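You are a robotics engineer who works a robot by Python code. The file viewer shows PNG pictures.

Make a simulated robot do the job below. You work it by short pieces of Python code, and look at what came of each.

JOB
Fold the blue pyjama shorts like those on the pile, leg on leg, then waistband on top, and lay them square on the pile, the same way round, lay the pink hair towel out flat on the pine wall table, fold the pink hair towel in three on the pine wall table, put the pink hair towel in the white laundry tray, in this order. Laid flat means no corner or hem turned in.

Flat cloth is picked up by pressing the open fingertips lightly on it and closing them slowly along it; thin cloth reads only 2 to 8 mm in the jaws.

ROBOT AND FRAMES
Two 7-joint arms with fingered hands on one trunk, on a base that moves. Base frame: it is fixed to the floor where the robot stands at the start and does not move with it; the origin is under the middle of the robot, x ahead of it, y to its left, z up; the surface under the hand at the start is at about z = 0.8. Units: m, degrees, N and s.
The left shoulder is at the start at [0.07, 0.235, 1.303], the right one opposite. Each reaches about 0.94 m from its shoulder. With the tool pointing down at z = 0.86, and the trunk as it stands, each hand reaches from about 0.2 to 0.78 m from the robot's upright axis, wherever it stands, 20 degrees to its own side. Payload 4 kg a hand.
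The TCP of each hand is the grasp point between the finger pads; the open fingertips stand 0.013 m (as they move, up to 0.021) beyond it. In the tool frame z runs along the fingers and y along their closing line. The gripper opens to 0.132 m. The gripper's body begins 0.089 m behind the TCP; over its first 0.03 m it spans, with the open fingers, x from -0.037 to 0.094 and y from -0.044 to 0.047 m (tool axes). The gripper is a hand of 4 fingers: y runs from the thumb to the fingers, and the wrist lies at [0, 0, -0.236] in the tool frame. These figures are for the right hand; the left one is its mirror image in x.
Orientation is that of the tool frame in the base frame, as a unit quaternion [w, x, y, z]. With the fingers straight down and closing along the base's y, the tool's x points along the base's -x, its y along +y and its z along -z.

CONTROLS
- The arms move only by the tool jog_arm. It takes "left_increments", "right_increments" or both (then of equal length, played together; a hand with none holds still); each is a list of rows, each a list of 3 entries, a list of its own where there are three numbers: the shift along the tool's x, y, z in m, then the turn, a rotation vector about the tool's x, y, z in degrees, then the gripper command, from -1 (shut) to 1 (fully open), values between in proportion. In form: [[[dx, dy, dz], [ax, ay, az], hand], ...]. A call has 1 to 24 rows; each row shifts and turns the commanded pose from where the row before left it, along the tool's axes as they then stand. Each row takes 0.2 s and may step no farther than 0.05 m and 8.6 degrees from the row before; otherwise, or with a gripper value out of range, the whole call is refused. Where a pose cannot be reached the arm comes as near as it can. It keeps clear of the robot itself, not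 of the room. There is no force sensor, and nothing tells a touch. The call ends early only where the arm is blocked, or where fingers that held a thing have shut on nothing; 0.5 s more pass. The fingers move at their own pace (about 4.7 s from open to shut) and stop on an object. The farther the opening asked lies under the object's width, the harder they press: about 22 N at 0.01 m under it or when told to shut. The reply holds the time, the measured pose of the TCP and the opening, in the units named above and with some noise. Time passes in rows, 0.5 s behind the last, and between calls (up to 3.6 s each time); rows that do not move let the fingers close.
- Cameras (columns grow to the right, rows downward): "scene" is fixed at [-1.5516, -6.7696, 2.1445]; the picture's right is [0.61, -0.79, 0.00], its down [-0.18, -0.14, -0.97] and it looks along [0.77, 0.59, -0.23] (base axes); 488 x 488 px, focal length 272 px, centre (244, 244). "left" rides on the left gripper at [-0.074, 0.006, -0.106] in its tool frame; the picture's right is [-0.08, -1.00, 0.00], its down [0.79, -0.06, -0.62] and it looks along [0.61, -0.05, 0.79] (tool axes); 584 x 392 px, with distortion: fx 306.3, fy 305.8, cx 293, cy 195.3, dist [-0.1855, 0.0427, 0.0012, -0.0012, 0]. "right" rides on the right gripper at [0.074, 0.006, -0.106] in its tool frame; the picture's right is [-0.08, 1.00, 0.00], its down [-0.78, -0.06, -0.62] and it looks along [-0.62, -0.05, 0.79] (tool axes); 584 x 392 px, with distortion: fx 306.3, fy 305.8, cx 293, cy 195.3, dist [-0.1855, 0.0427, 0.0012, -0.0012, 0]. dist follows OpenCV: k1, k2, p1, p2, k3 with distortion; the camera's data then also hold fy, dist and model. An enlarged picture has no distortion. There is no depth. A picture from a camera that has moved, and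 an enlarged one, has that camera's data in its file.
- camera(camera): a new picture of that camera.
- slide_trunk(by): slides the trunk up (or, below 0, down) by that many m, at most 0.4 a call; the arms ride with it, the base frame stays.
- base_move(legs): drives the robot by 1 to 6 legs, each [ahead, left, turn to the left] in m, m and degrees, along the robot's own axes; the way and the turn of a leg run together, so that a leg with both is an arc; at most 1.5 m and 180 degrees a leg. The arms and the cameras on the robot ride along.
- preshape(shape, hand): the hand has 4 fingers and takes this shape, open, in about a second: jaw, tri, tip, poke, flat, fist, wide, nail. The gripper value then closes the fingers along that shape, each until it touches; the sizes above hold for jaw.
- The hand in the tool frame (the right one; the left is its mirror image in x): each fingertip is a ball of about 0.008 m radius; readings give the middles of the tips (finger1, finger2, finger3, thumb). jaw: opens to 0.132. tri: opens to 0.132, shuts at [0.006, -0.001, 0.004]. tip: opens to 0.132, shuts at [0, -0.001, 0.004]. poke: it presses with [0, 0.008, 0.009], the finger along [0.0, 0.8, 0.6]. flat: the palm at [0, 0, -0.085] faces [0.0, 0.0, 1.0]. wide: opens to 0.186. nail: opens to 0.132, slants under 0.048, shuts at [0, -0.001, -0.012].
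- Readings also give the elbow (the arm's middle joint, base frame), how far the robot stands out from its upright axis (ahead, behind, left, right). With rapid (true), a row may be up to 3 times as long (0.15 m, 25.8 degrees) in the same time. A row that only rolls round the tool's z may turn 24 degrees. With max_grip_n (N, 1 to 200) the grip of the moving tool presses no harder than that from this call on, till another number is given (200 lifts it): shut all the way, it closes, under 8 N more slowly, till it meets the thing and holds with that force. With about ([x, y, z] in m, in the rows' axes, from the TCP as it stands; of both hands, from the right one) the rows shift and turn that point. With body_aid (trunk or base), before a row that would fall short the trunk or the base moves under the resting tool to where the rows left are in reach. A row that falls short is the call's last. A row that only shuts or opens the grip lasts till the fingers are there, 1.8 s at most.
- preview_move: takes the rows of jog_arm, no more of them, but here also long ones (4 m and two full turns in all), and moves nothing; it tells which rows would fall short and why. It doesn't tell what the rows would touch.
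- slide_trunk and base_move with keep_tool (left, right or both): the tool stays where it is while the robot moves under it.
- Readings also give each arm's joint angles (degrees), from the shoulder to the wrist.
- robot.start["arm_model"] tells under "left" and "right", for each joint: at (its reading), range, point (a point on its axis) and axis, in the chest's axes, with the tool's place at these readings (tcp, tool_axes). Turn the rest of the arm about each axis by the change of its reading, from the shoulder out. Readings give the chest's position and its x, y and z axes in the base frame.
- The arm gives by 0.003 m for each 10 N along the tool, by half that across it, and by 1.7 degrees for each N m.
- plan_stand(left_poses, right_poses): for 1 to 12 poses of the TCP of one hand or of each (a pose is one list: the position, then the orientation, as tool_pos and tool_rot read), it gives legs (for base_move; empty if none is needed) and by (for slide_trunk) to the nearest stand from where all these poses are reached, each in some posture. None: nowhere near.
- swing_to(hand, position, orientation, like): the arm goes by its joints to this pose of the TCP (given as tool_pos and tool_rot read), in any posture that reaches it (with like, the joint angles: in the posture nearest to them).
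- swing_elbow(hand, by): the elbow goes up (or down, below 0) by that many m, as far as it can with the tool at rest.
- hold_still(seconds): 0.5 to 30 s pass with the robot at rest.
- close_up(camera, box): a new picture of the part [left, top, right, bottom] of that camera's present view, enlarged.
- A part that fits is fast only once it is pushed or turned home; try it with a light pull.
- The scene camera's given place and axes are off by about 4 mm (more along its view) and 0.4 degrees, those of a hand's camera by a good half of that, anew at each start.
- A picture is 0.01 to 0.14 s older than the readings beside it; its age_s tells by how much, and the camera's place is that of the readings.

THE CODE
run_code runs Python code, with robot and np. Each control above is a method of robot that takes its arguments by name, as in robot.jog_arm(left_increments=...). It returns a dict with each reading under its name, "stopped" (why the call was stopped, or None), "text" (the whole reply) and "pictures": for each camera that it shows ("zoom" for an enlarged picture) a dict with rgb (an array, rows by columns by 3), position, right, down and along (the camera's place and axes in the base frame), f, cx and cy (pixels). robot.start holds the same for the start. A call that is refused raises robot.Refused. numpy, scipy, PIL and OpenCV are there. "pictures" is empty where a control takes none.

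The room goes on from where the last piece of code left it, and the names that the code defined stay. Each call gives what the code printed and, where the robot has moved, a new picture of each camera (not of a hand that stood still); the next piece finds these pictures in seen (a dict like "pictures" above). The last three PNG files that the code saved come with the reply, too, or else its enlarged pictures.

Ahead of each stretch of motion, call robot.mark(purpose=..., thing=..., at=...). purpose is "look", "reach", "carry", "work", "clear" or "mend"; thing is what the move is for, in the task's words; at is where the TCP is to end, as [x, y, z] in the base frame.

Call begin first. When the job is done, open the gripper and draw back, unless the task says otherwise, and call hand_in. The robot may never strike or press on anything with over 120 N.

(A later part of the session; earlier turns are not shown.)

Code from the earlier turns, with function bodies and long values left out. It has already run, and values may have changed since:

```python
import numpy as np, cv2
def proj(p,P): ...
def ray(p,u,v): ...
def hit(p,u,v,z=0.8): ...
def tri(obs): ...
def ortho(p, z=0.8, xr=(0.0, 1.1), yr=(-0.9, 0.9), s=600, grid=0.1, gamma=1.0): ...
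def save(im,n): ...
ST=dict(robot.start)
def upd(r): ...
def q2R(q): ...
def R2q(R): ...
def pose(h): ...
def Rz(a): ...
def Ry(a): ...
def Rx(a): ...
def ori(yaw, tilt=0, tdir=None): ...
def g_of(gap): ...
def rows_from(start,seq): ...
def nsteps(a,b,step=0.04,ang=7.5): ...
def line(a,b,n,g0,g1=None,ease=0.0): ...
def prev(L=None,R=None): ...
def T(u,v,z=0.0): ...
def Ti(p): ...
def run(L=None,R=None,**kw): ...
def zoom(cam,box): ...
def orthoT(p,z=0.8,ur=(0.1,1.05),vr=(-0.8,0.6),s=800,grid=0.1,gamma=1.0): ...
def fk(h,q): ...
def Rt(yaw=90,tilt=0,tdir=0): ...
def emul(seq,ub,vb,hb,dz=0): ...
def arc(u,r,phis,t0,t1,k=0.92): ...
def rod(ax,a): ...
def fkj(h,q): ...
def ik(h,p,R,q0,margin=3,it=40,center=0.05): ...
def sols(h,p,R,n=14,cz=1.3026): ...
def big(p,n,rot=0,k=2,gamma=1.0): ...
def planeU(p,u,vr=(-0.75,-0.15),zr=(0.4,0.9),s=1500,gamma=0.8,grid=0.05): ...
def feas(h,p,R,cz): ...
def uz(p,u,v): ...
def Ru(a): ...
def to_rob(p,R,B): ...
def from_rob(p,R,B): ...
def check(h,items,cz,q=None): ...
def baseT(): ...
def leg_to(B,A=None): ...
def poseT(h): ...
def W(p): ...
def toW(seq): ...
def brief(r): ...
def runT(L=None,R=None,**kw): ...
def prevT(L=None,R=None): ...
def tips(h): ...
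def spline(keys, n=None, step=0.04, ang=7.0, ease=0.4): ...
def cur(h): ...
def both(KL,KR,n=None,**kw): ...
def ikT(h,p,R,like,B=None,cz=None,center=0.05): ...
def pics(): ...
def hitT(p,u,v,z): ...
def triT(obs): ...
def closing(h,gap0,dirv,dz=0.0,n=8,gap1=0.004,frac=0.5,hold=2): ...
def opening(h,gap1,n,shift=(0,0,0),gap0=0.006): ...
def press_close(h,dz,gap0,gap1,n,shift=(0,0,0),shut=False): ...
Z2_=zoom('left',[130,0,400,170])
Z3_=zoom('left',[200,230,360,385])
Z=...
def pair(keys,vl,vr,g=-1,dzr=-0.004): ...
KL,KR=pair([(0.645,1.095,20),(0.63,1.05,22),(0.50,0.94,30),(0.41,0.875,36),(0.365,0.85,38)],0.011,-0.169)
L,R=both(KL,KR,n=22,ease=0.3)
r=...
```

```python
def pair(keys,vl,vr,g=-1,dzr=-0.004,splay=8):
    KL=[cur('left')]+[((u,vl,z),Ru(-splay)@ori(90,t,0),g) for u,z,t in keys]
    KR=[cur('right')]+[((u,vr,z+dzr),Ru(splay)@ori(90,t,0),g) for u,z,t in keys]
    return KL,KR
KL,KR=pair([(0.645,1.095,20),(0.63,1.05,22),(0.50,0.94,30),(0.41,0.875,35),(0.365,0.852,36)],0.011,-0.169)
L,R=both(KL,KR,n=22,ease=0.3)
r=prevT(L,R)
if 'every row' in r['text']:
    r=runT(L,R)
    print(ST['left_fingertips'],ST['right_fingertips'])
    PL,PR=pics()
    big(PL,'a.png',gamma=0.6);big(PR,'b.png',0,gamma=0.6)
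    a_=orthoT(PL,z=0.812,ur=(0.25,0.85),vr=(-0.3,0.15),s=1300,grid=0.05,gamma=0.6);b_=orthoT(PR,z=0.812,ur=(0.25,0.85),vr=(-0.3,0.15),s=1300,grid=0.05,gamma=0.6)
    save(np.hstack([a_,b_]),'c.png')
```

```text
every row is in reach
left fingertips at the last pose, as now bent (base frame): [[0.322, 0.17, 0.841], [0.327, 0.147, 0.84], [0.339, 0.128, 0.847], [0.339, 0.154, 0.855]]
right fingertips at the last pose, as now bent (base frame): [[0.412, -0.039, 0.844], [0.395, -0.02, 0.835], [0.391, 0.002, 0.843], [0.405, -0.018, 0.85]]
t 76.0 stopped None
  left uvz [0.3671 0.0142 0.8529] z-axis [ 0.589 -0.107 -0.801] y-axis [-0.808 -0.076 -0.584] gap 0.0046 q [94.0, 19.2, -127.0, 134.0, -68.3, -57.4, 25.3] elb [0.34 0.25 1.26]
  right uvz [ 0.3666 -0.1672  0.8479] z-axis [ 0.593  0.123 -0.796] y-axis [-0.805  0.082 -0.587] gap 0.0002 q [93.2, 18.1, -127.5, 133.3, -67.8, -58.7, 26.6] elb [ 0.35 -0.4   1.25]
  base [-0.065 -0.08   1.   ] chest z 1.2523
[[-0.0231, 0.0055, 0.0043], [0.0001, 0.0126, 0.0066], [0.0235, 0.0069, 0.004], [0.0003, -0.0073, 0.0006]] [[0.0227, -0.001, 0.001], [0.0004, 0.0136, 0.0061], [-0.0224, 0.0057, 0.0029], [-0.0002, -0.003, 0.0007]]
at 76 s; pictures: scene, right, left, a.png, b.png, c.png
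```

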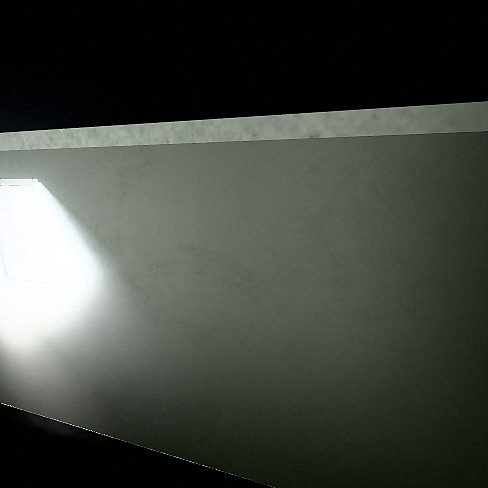

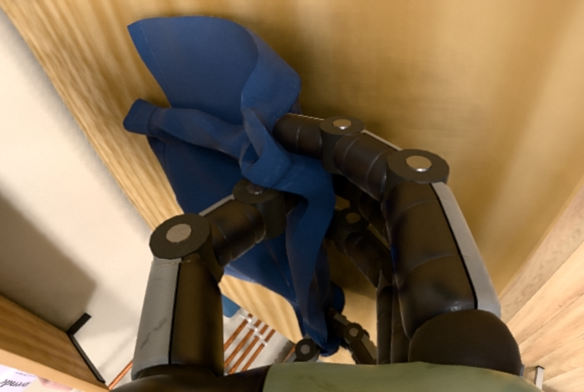

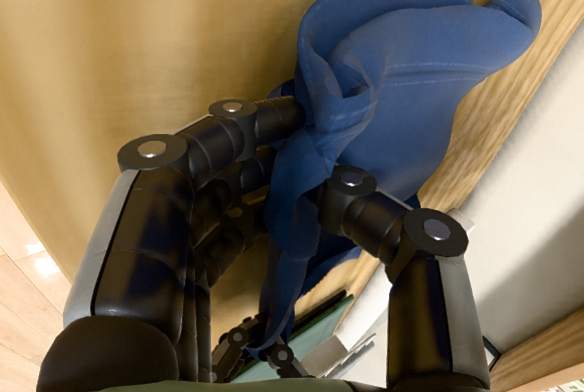

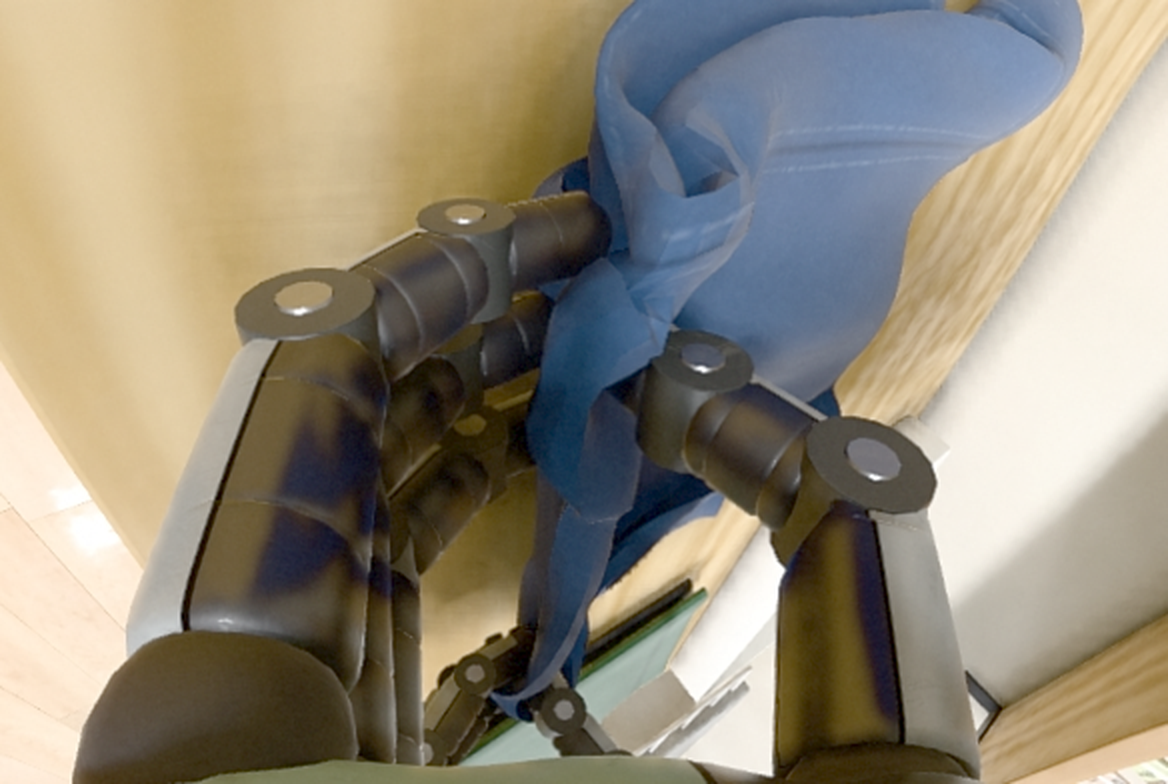

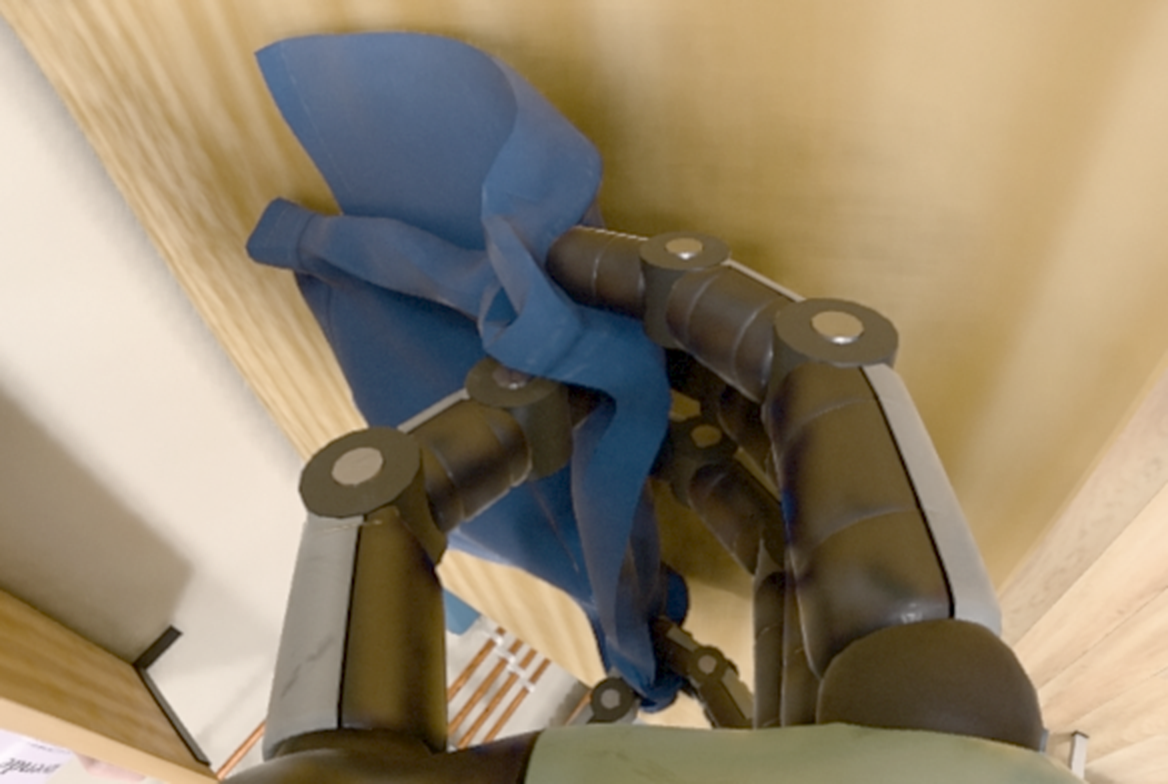

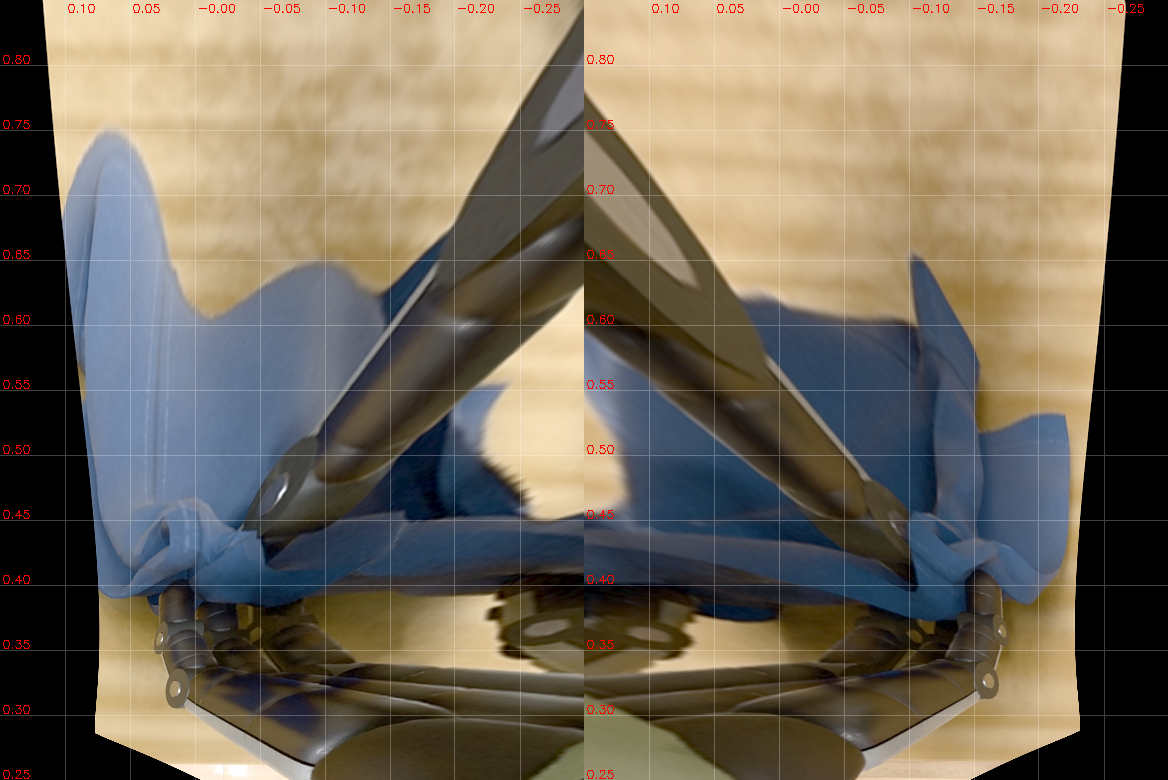

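```python
robot.mark(purpose='mend',thing='blue pyjama shorts: let go to grip anew',at=W((0.5,-0.03,1.05)))
L0=opening('left',0.05,7,(-0.005,0,0.012),0.012);R0_=opening('right',0.05,7,(-0.005,0,0.012),0.008)
KL=[L0[-1],((0.35,0.025,0.92),Ru(-8)@ori(80,34,0),g_of(0.075)),((0.50,0.0,1.06),ori(10,38,0),g_of(0.11))]
KR=[R0_[-1],((0.35,-0.19,0.915),Ru(8)@ori(90,28,0),g_of(0.075)),((0.50,-0.27,0.99),ori(90,5,0),g_of(0.11))]
L,R=both(KL,KR,n=14)
L=L0+L;R=R0_+R
r=prevT(L,R)
if 'every row' in r['text']:
    r=runT(L,R)
    PL,PR=pics()
    big(PL,'a.png',gamma=0.7);big(PR,'b.png',180,gamma=0.7)
    save(orthoT(PL,z=0.815,ur=(0.25,0.8),vr=(-0.35,0.25),s=1600,grid=0.05,gamma=0.7),'c.png')
```

```text
left hand would fall short: row 10, 11, 12, 13 (row 10: joint 4, 5 at its end (1 is at the shoulder); short by 0.019 m and 6.0 degrees; another posture of the arm reaches the last pose; with body_aid the robot looks for a place from which the rows are in reach)
left fingertips at the last pose, as now bent (base frame): [[0.476, 0.205, 1.069], [0.458, 0.201, 1.053], [0.445, 0.185, 1.041], [0.465, 0.183, 1.059]]
right fingertips at the last pose, as now bent (base frame): [[0.574, -0.085, 0.989], [0.552, -0.069, 0.983], [0.551, -0.045, 0.985], [0.567, -0.063, 0.989]]
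at 76 s; pictures: scene
```

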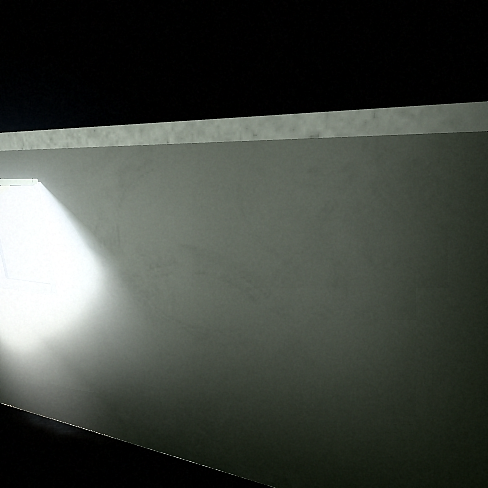

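```python
KL=[L0[-1],((0.375,0.025,0.915),Ru(-8)@ori(80,22,0),g_of(0.075)),((0.51,0.0,1.06),ori(10,35,0),g_of(0.11))]
KR=[R0_[-1],((0.365,-0.19,0.915),Ru(8)@ori(90,22,0),g_of(0.075)),((0.50,-0.27,0.99),ori(90,5,0),g_of(0.11))]
L,R=both(KL,KR,n=15)
L=L0+L;R=R0_+R
r=prevT(L,R)
if 'every row' in r['text']:
    r=runT(L,R)
    PL,PR=pics()
    big(PL,'a.png',gamma=0.7);big(PR,'b.png',180,gamma=0.7)
    save(orthoT(PL,z=0.815,ur=(0.25,0.8),vr=(-0.35,0.25),s=1600,grid=0.05,gamma=0.7),'c.png')
```

```text
every row is in reach
left fingertips at the last pose, as now bent (base frame): [[0.485, 0.209, 1.068], [0.467, 0.205, 1.052], [0.453, 0.188, 1.042], [0.474, 0.187, 1.059]]
right fingertips at the last pose, as now bent (base frame): [[0.574, -0.085, 0.989], [0.552, -0.069, 0.983], [0.551, -0.045, 0.985], [0.567, -0.063, 0.989]]
t 81.2 stopped None
  left uvz [0.5092 0.0014 1.0588] z-axis [ 0.574  0.001 -0.819] y-axis [-0.141  0.985 -0.098] gap 0.0811 q [123.8, 22.0, -114.8, 119.1, -68.0, -13.3, -75.5] elb [0.29 0.26 1.42]
  right uvz [ 0.4999 -0.2721  0.9893] z-axis [ 0.085 -0.005 -0.996] y-axis [-0.996  0.003 -0.085] gap 0.0808 q [115.1, 33.7, -117.1, 101.0, -71.7, 13.2, -24.0] elb [ 0.29 -0.48  1.37]
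  base [-0.065 -0.08   1.   ] chest z 1.2509
at 82 s; pictures: scene, right, left, a.png, b.png, c.png
```

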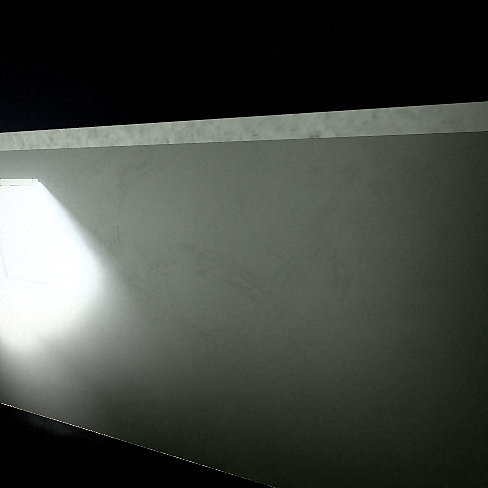

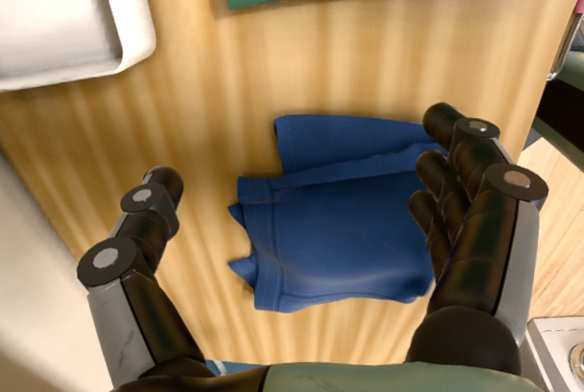

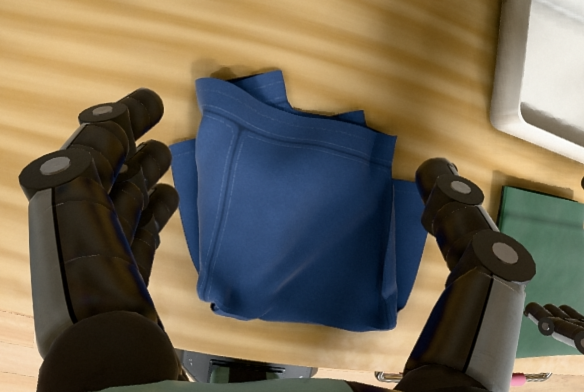

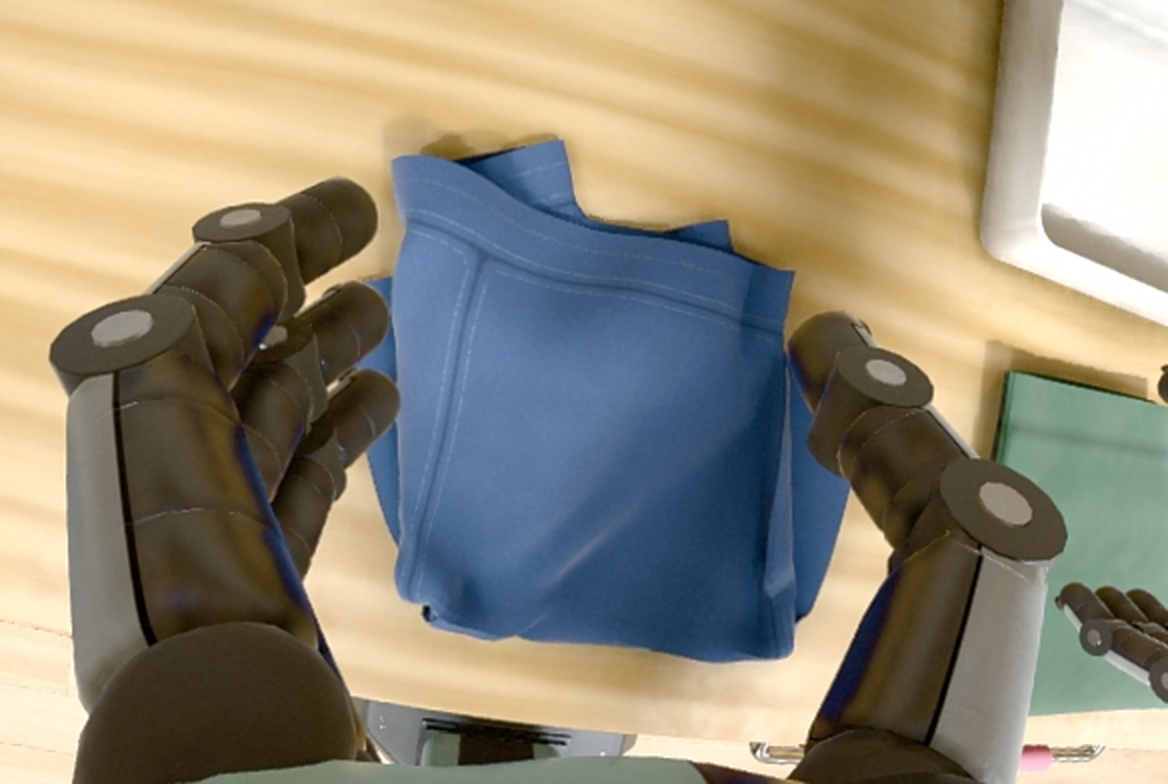

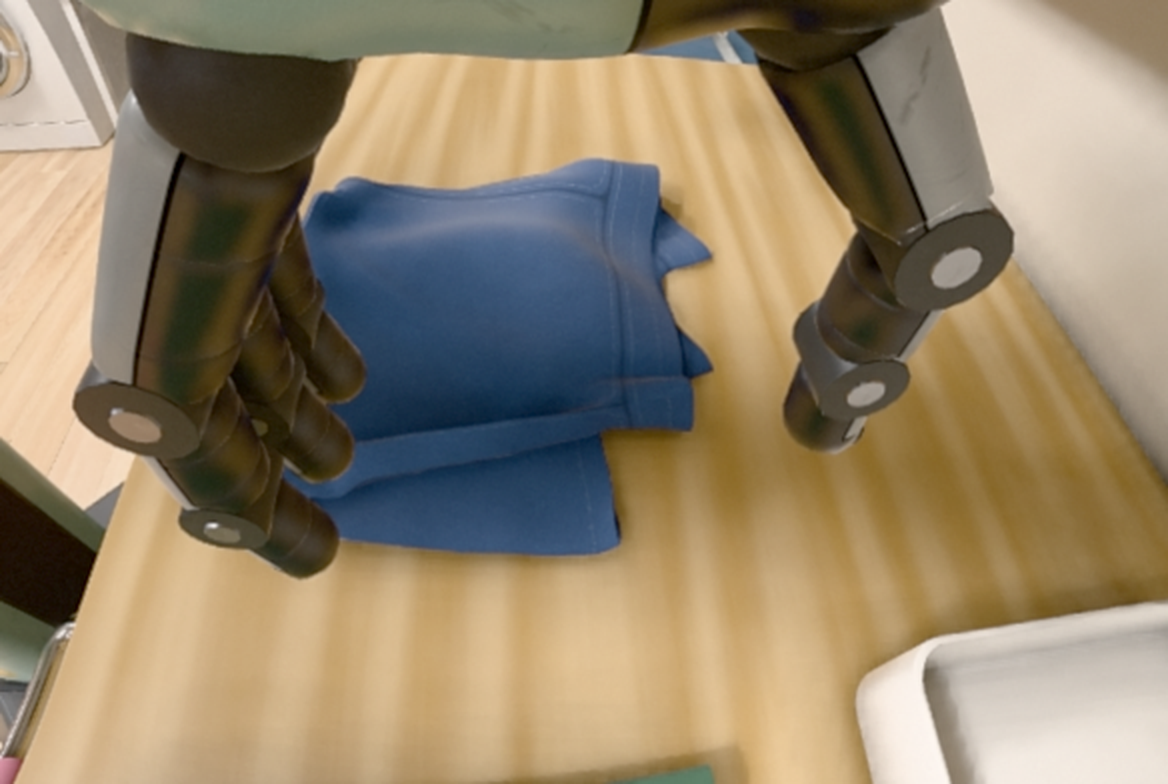

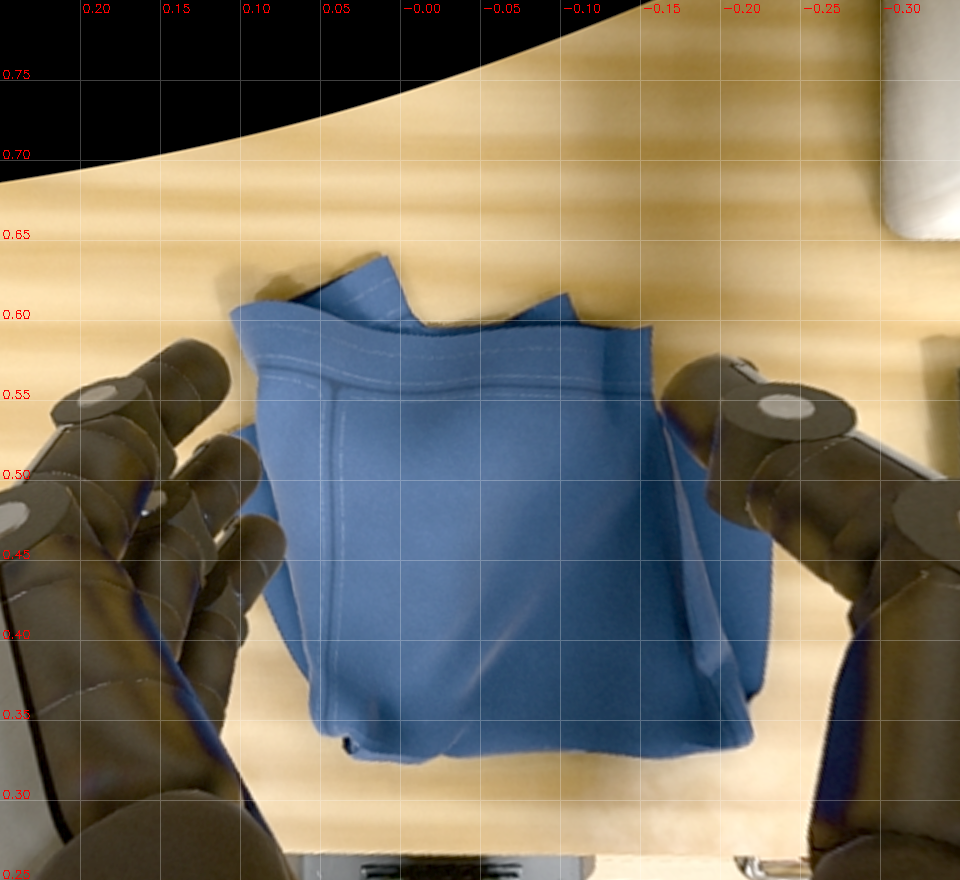

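```python
ZL=zoom('left',[180,50,420,200]);big(ZL,'a.png',0,gamma=0.6)
ZR=zoom('right',[200,150,320,320]);big(ZR,'b.png',0,gamma=0.6)
print('L waist corner',triT([(PL,281,70),(PR,228,263)]))
print('L hem corner',triT([(PL,363.5,110),(PR,228,206)]))
print('T waist corner',triT([(PL,397,136),(PR,238,177)]))
print('T band low corner',triT([(PL,393,165),(PR,271,178)]))
print('centre top',triT([(PL,197,80),(PR,255,309)]))
```

```text
L waist corner (array([0.6385, 0.0083, 0.8112]), [array([-0.7,  1.9]), array([-1.6,  0.2])])
L hem corner (array([ 0.6138, -0.1054,  0.8118]), [array([-1.1,  2.6]), array([-2.8,  0.3])])
T waist corner (array([ 0.5899, -0.1547,  0.8194]), [array([-1.2,  3. ]), array([-3.6,  0.4])])
T band low corner (array([ 0.5511, -0.1554,  0.8234]), [array([-1.1,  3. ]), array([-3.7,  0.2])])
centre top (array([0.6028, 0.1002, 0.8322]), [array([ 0.8, -2.3]), array([ 1.7, -0.2])])
at 82 s; pictures: a.png, b.png
```

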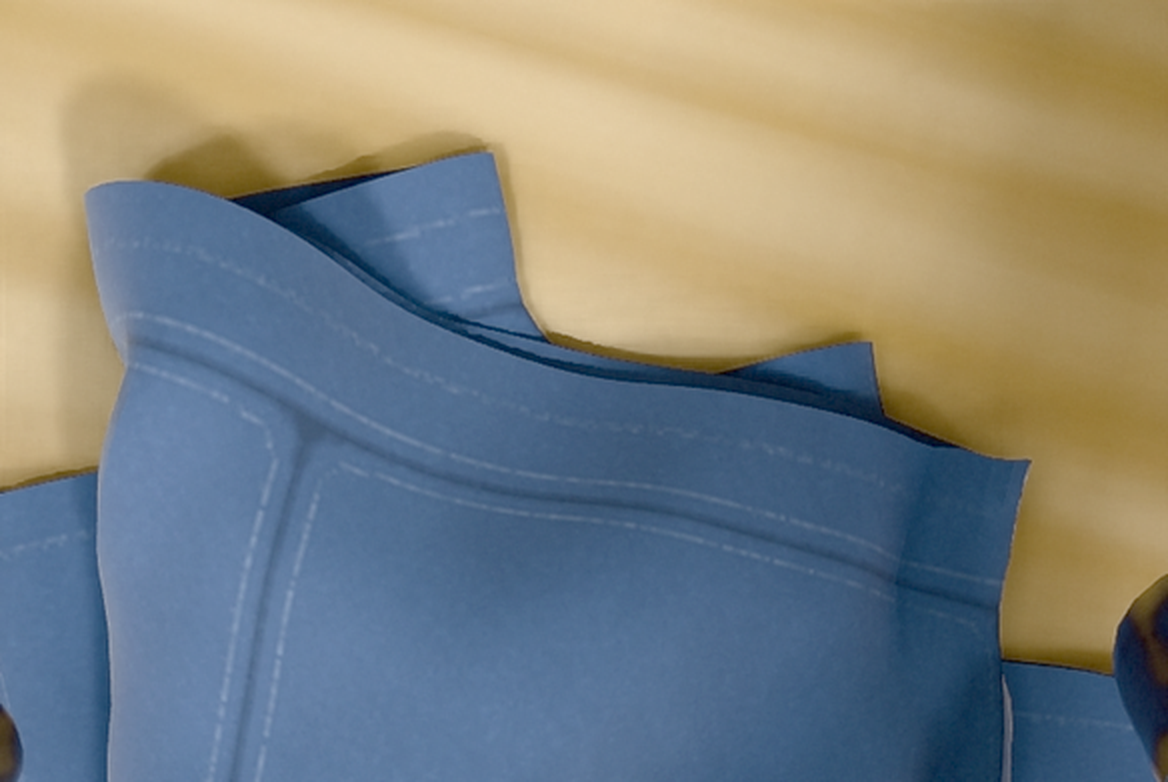

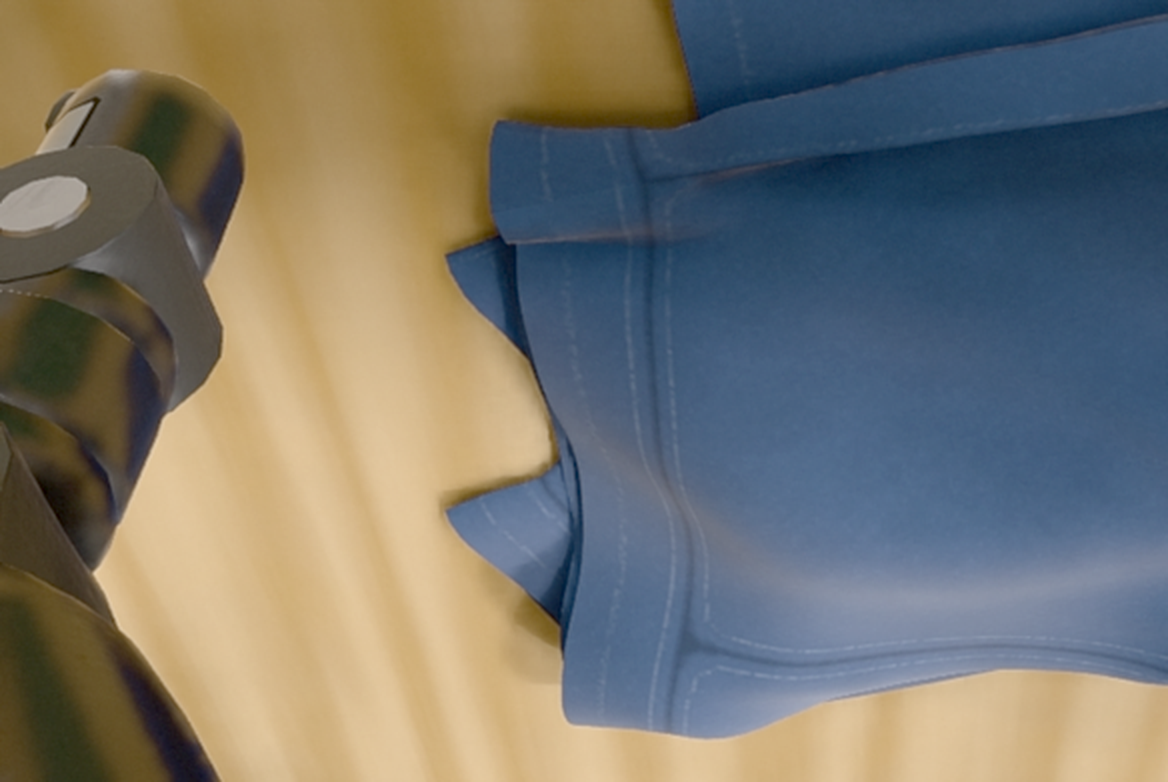

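```python
robot.mark(purpose='mend',thing='blue pyjama shorts: take the upper waistband corner',at=W((0.574,-0.134,0.823)))
RT=ori(180)
KL=[cur('left'),((0.585,0.075,0.98),ori(20,22,0),g_of(0.06))]
KR=[cur('right'),((0.565,-0.16,0.90),ori(165),g_of(0.058)),((0.574,-0.134,0.855),RT,g_of(0.052)),((0.574,-0.134,0.824),RT,g_of(0.052))]
L,R=both(KL,KR,n=17)
r=prevT(L,R)
if 'every row' in r['text']:
    r=runT(L,R)
    PL,PR=pics()
    big(PL,'a.png',gamma=0.7);big(PR,'b.png',0,gamma=0.6)
```

```text
every row is in reach
left fingertips at the last pose, as now bent (base frame): [[0.49, 0.351, 0.974], [0.475, 0.336, 0.966], [0.459, 0.321, 0.958], [0.555, 0.242, 0.984]]
right fingertips at the last pose, as now bent (base frame): [[0.626, 0.043, 0.818], [0.605, 0.033, 0.82], [0.583, 0.025, 0.819], [0.557, 0.151, 0.821]]
t 86.1 stopped None
  left uvz [0.5838 0.0761 0.9796] z-axis [ 0.373 -0.002 -0.928] y-axis [-0.321  0.938 -0.131] gap 0.061 q [113.6, 27.3, -121.1, 96.9, -59.4, -2.2, -91.4] elb [0.3  0.29 1.36]
  right uvz [ 0.5735 -0.1321  0.824 ] z-axis [-0.004 -0.001 -1.   ] y-axis [ 0.    -1.     0.001] gap 0.0515 q [94.0, 0.1, -127.8, 56.9, -59.0, 22.9, -117.8] elb [ 0.35 -0.29  1.26]
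  base [-0.065 -0.08   1.   ] chest z 1.2511
at 86 s; pictures: scene, right, left, a.png, b.png
```

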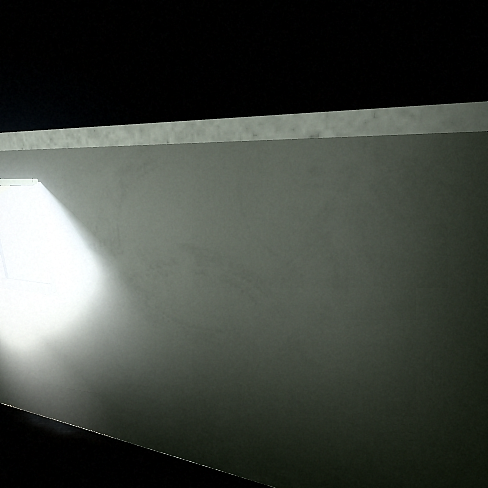

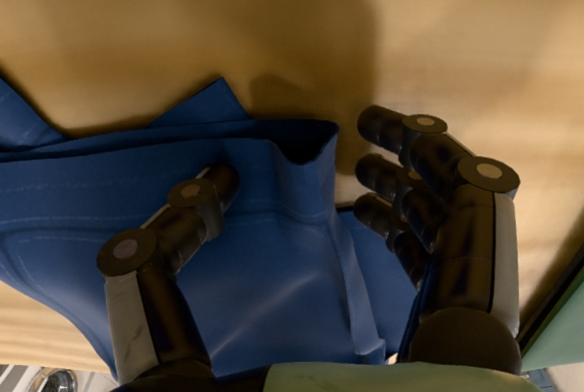

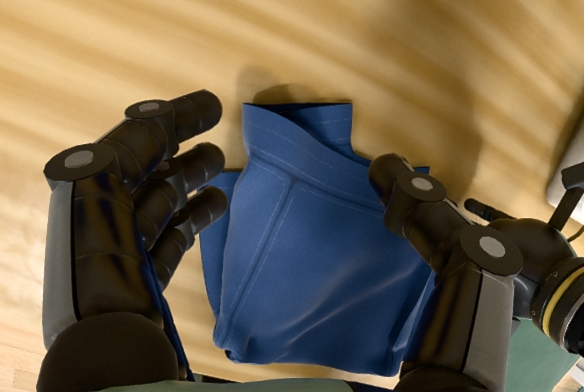

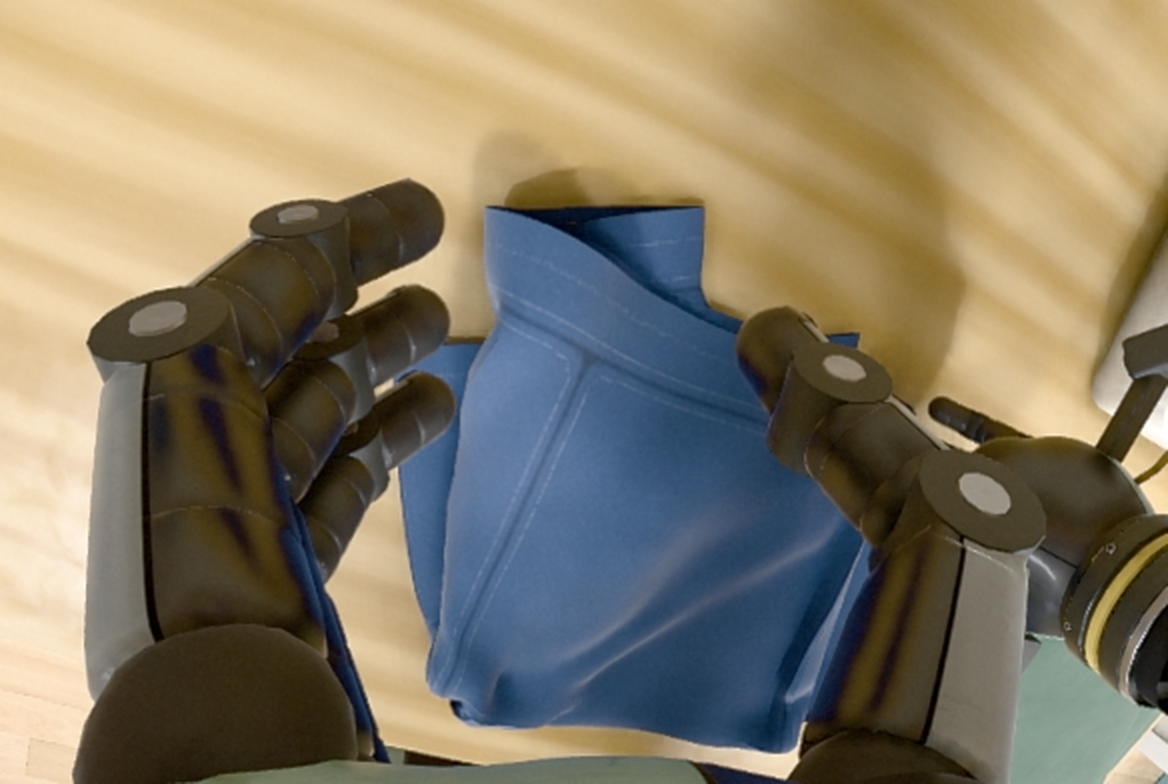

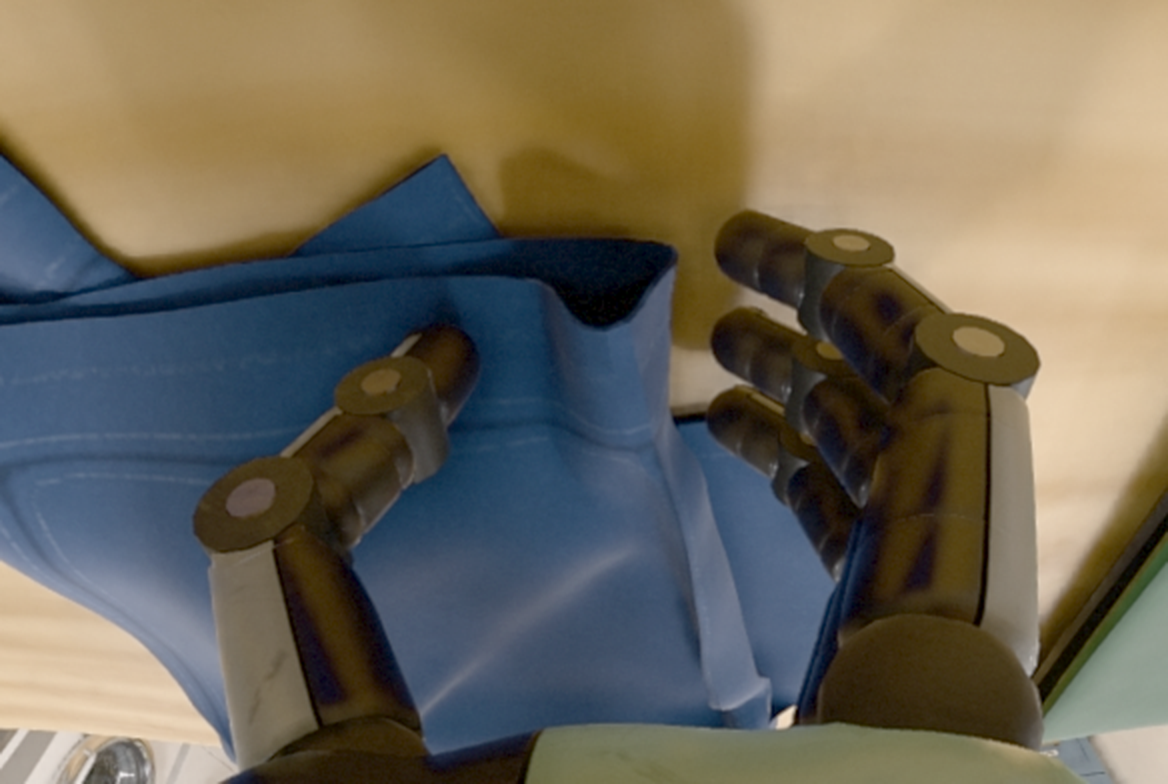

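```python
R1=press_close('right',-0.003,0.05,0.006,9,shift=(0,0.004,0),shut=True)
r=runT(None,R1)
print(ST['right_fingertips'])
_,R=both(None,[cur('right'),((0.565,-0.135,0.865),ori(180,5,0),-1),((0.53,-0.14,0.925),ori(180,15,0),-1)],n=6,ease=0.4)
r=runT(None,R)
print(ST['right_fingertips'])
PL,PR=pics()
big(PL,'a.png',gamma=0.7);big(PR,'b.png',0,gamma=0.6)
save(orthoT(PL,z=0.81,ur=(0.45,0.75),vr=(-0.15,0.2),s=2500,grid=0.02,gamma=0.7),'c.png')
```

```text
t 90.0 stopped None
  left uvz [0.5841 0.0755 0.9797] z-axis [ 0.373 -0.002 -0.928] y-axis [-0.321  0.938 -0.131] gap 0.061 q [113.6, 27.2, -121.1, 96.8, -59.4, -2.1, -91.4] elb [0.3  0.29 1.36]
  right uvz [ 0.5734 -0.1292  0.8214] z-axis [-0.004 -0.001 -1.   ] y-axis [ 0.    -1.     0.001] gap 0.0061 q [93.5, -0.5, -127.9, 56.1, -58.9, 23.1, -117.8] elb [ 0.35 -0.29  1.25]
  base [-0.065 -0.08   1.   ] chest z 1.2511
[[0.0215, 0.0002, 0.0015], [0.0001, 0.0141, 0.0045], [-0.0229, 0.0037, 0.0014], [-0.0003, -0.0039, -0.0013]]
t 91.8 stopped None
  left uvz [0.5841 0.0751 0.9797] z-axis [ 0.373 -0.002 -0.928] y-axis [-0.321  0.938 -0.131] gap 0.061 q [113.6, 27.2, -121.1, 96.7, -59.4, -2.1, -91.5] elb [0.3  0.29 1.36]
  right uvz [ 0.5292 -0.1403  0.9248] z-axis [ 0.261  0.004 -0.965] y-axis [ 0.002 -1.    -0.004] gap 0.0025 q [108.0, 15.1, -119.4, 95.9, -61.0, -0.5, -99.7] elb [ 0.34 -0.38  1.34]
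  base [-0.065 -0.08   1.   ] chest z 1.2511
[[0.0228, -0.002, 0.0009], [-0.0002, 0.0152, 0.0049], [-0.0232, -0.0009, 0.0021], [-0.0007, -0.0026, -0.0002]]
at 92 s; pictures: scene, right, a.png, b.png, c.png
```

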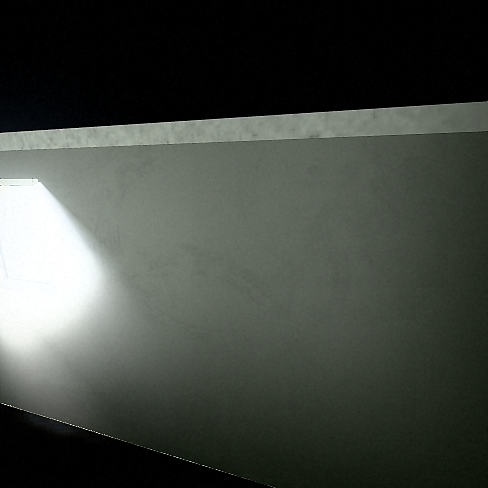

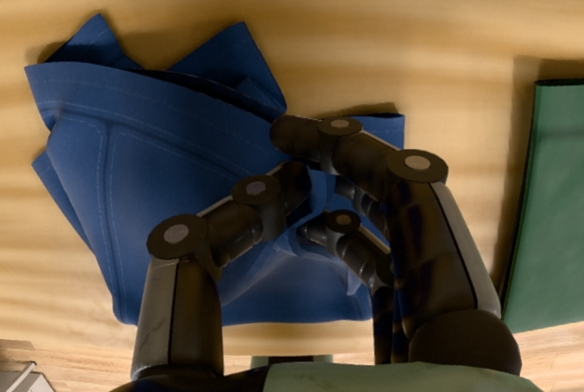

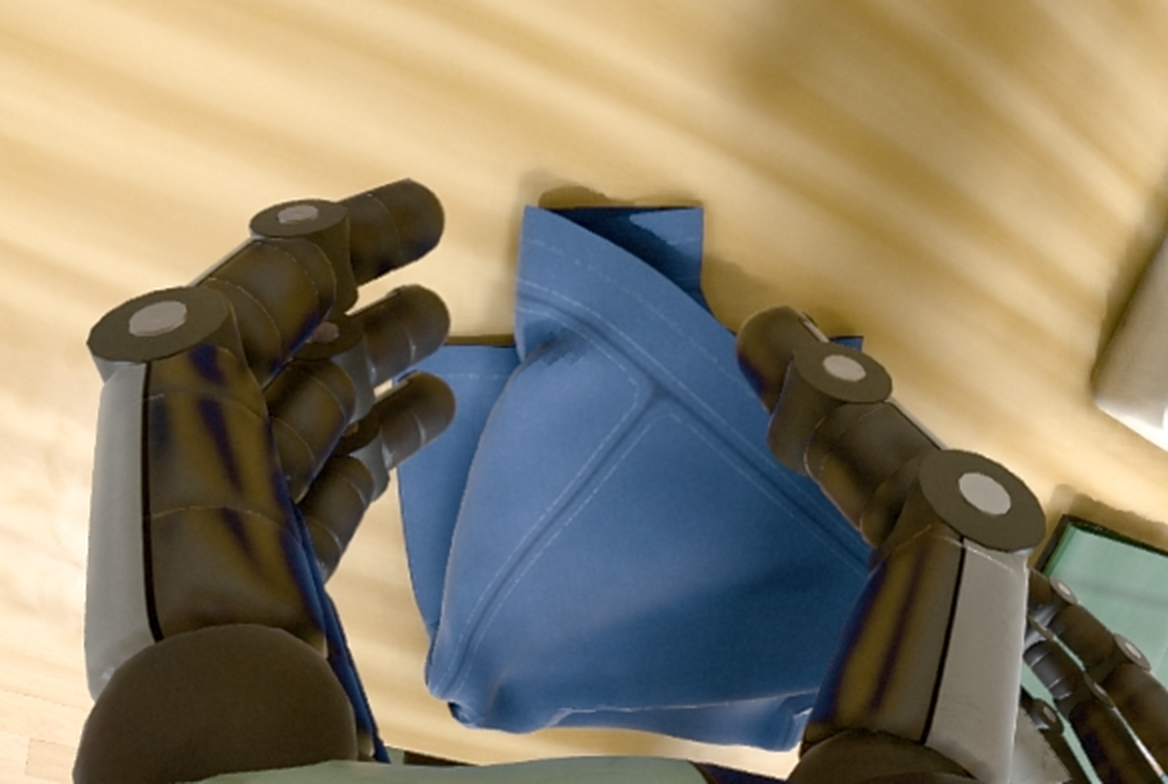

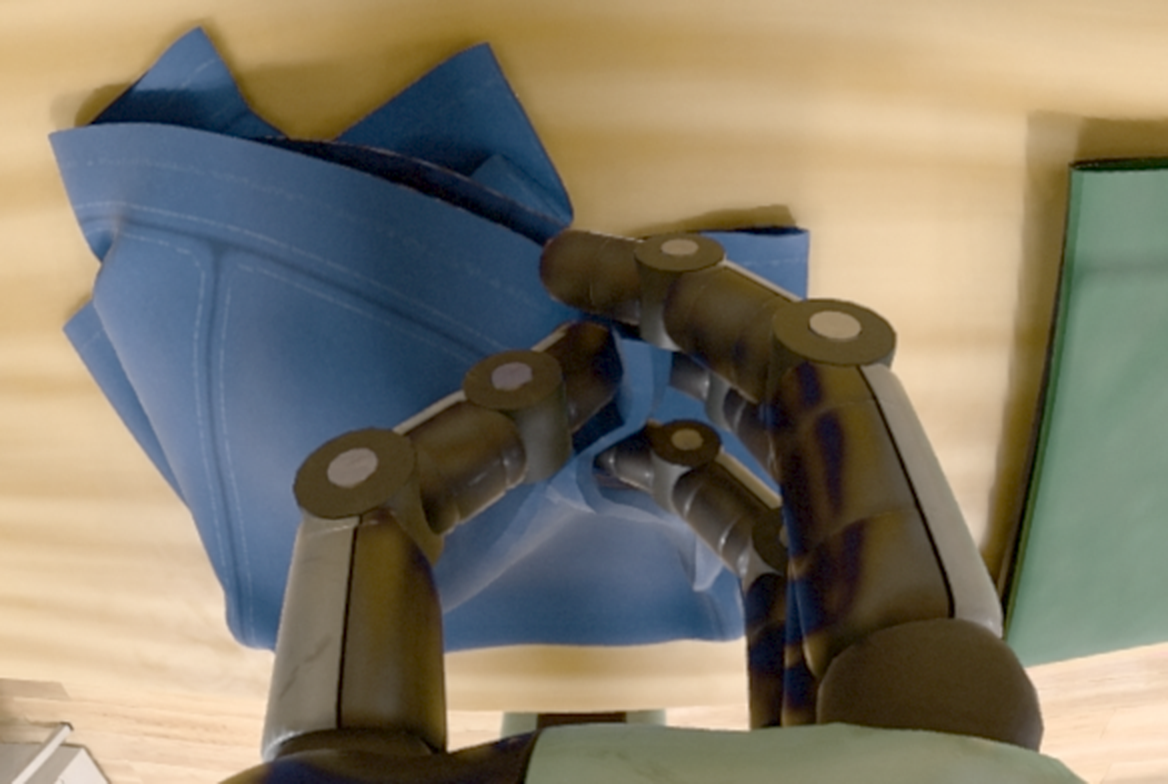

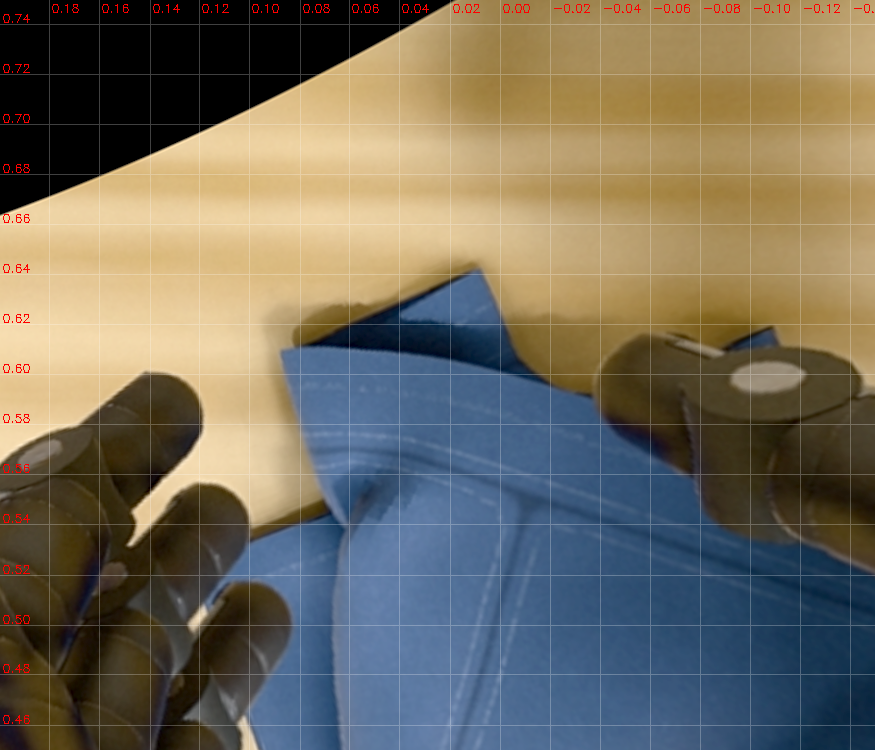

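```python
robot.mark(purpose='mend',thing='blue pyjama shorts: take the inner waistband corner',at=W((0.613,0.02,0.817)))
RL=ori(22)
KL=[cur('left'),((0.615,0.04,0.92),ori(22,8,0),g_of(0.046)),((0.616,0.02,0.88),RL,g_of(0.042))]
KR=[cur('right'),((0.41,-0.10,0.955),ori(180,8,0),-1)]
L,R=both(KL,KR,n=8)
r=prevT(L,R)
if 'every row' in r['text']:
    r=runT(L,R)
    PL,PR=pics()
    big(PL,'a.png',180,gamma=0.6);big(PR,'b.png',0,gamma=0.6)
    save(orthoT(PL,z=0.81,ur=(0.45,0.75),vr=(-0.15,0.2),s=2500,grid=0.02,gamma=0.6),'c.png')
```

```text
every row is in reach
left fingertips at the last pose, as now bent (base frame): [[0.553, 0.293, 0.875], [0.537, 0.277, 0.874], [0.52, 0.261, 0.875], [0.591, 0.221, 0.876]]
right fingertips at the last pose, as now bent (base frame): [[0.438, 0.072, 0.957], [0.424, 0.048, 0.949], [0.397, 0.053, 0.95], [0.417, 0.064, 0.955]]
t 94.7 stopped None
  left uvz [0.6154 0.0206 0.8805] z-axis [ 0.004 -0.004 -1.   ] y-axis [-0.375  0.927 -0.005] gap 0.0431 q [97.2, 1.3, -127.9, 48.1, -64.3, 29.7, -106.8] elb [0.35 0.14 1.28]
  right uvz [ 0.411  -0.0992  0.9548] z-axis [ 0.136 -0.    -0.991] y-axis [-0.003 -1.    -0.   ] gap 0.0 q [110.7, 13.0, -110.9, 111.0, -68.9, 5.3, -82.8] elb [ 0.33 -0.36  1.36]
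  base [-0.065 -0.08   1.   ] chest z 1.2511
at 95 s; pictures: scene, right, left, a.png, b.png, c.png
```

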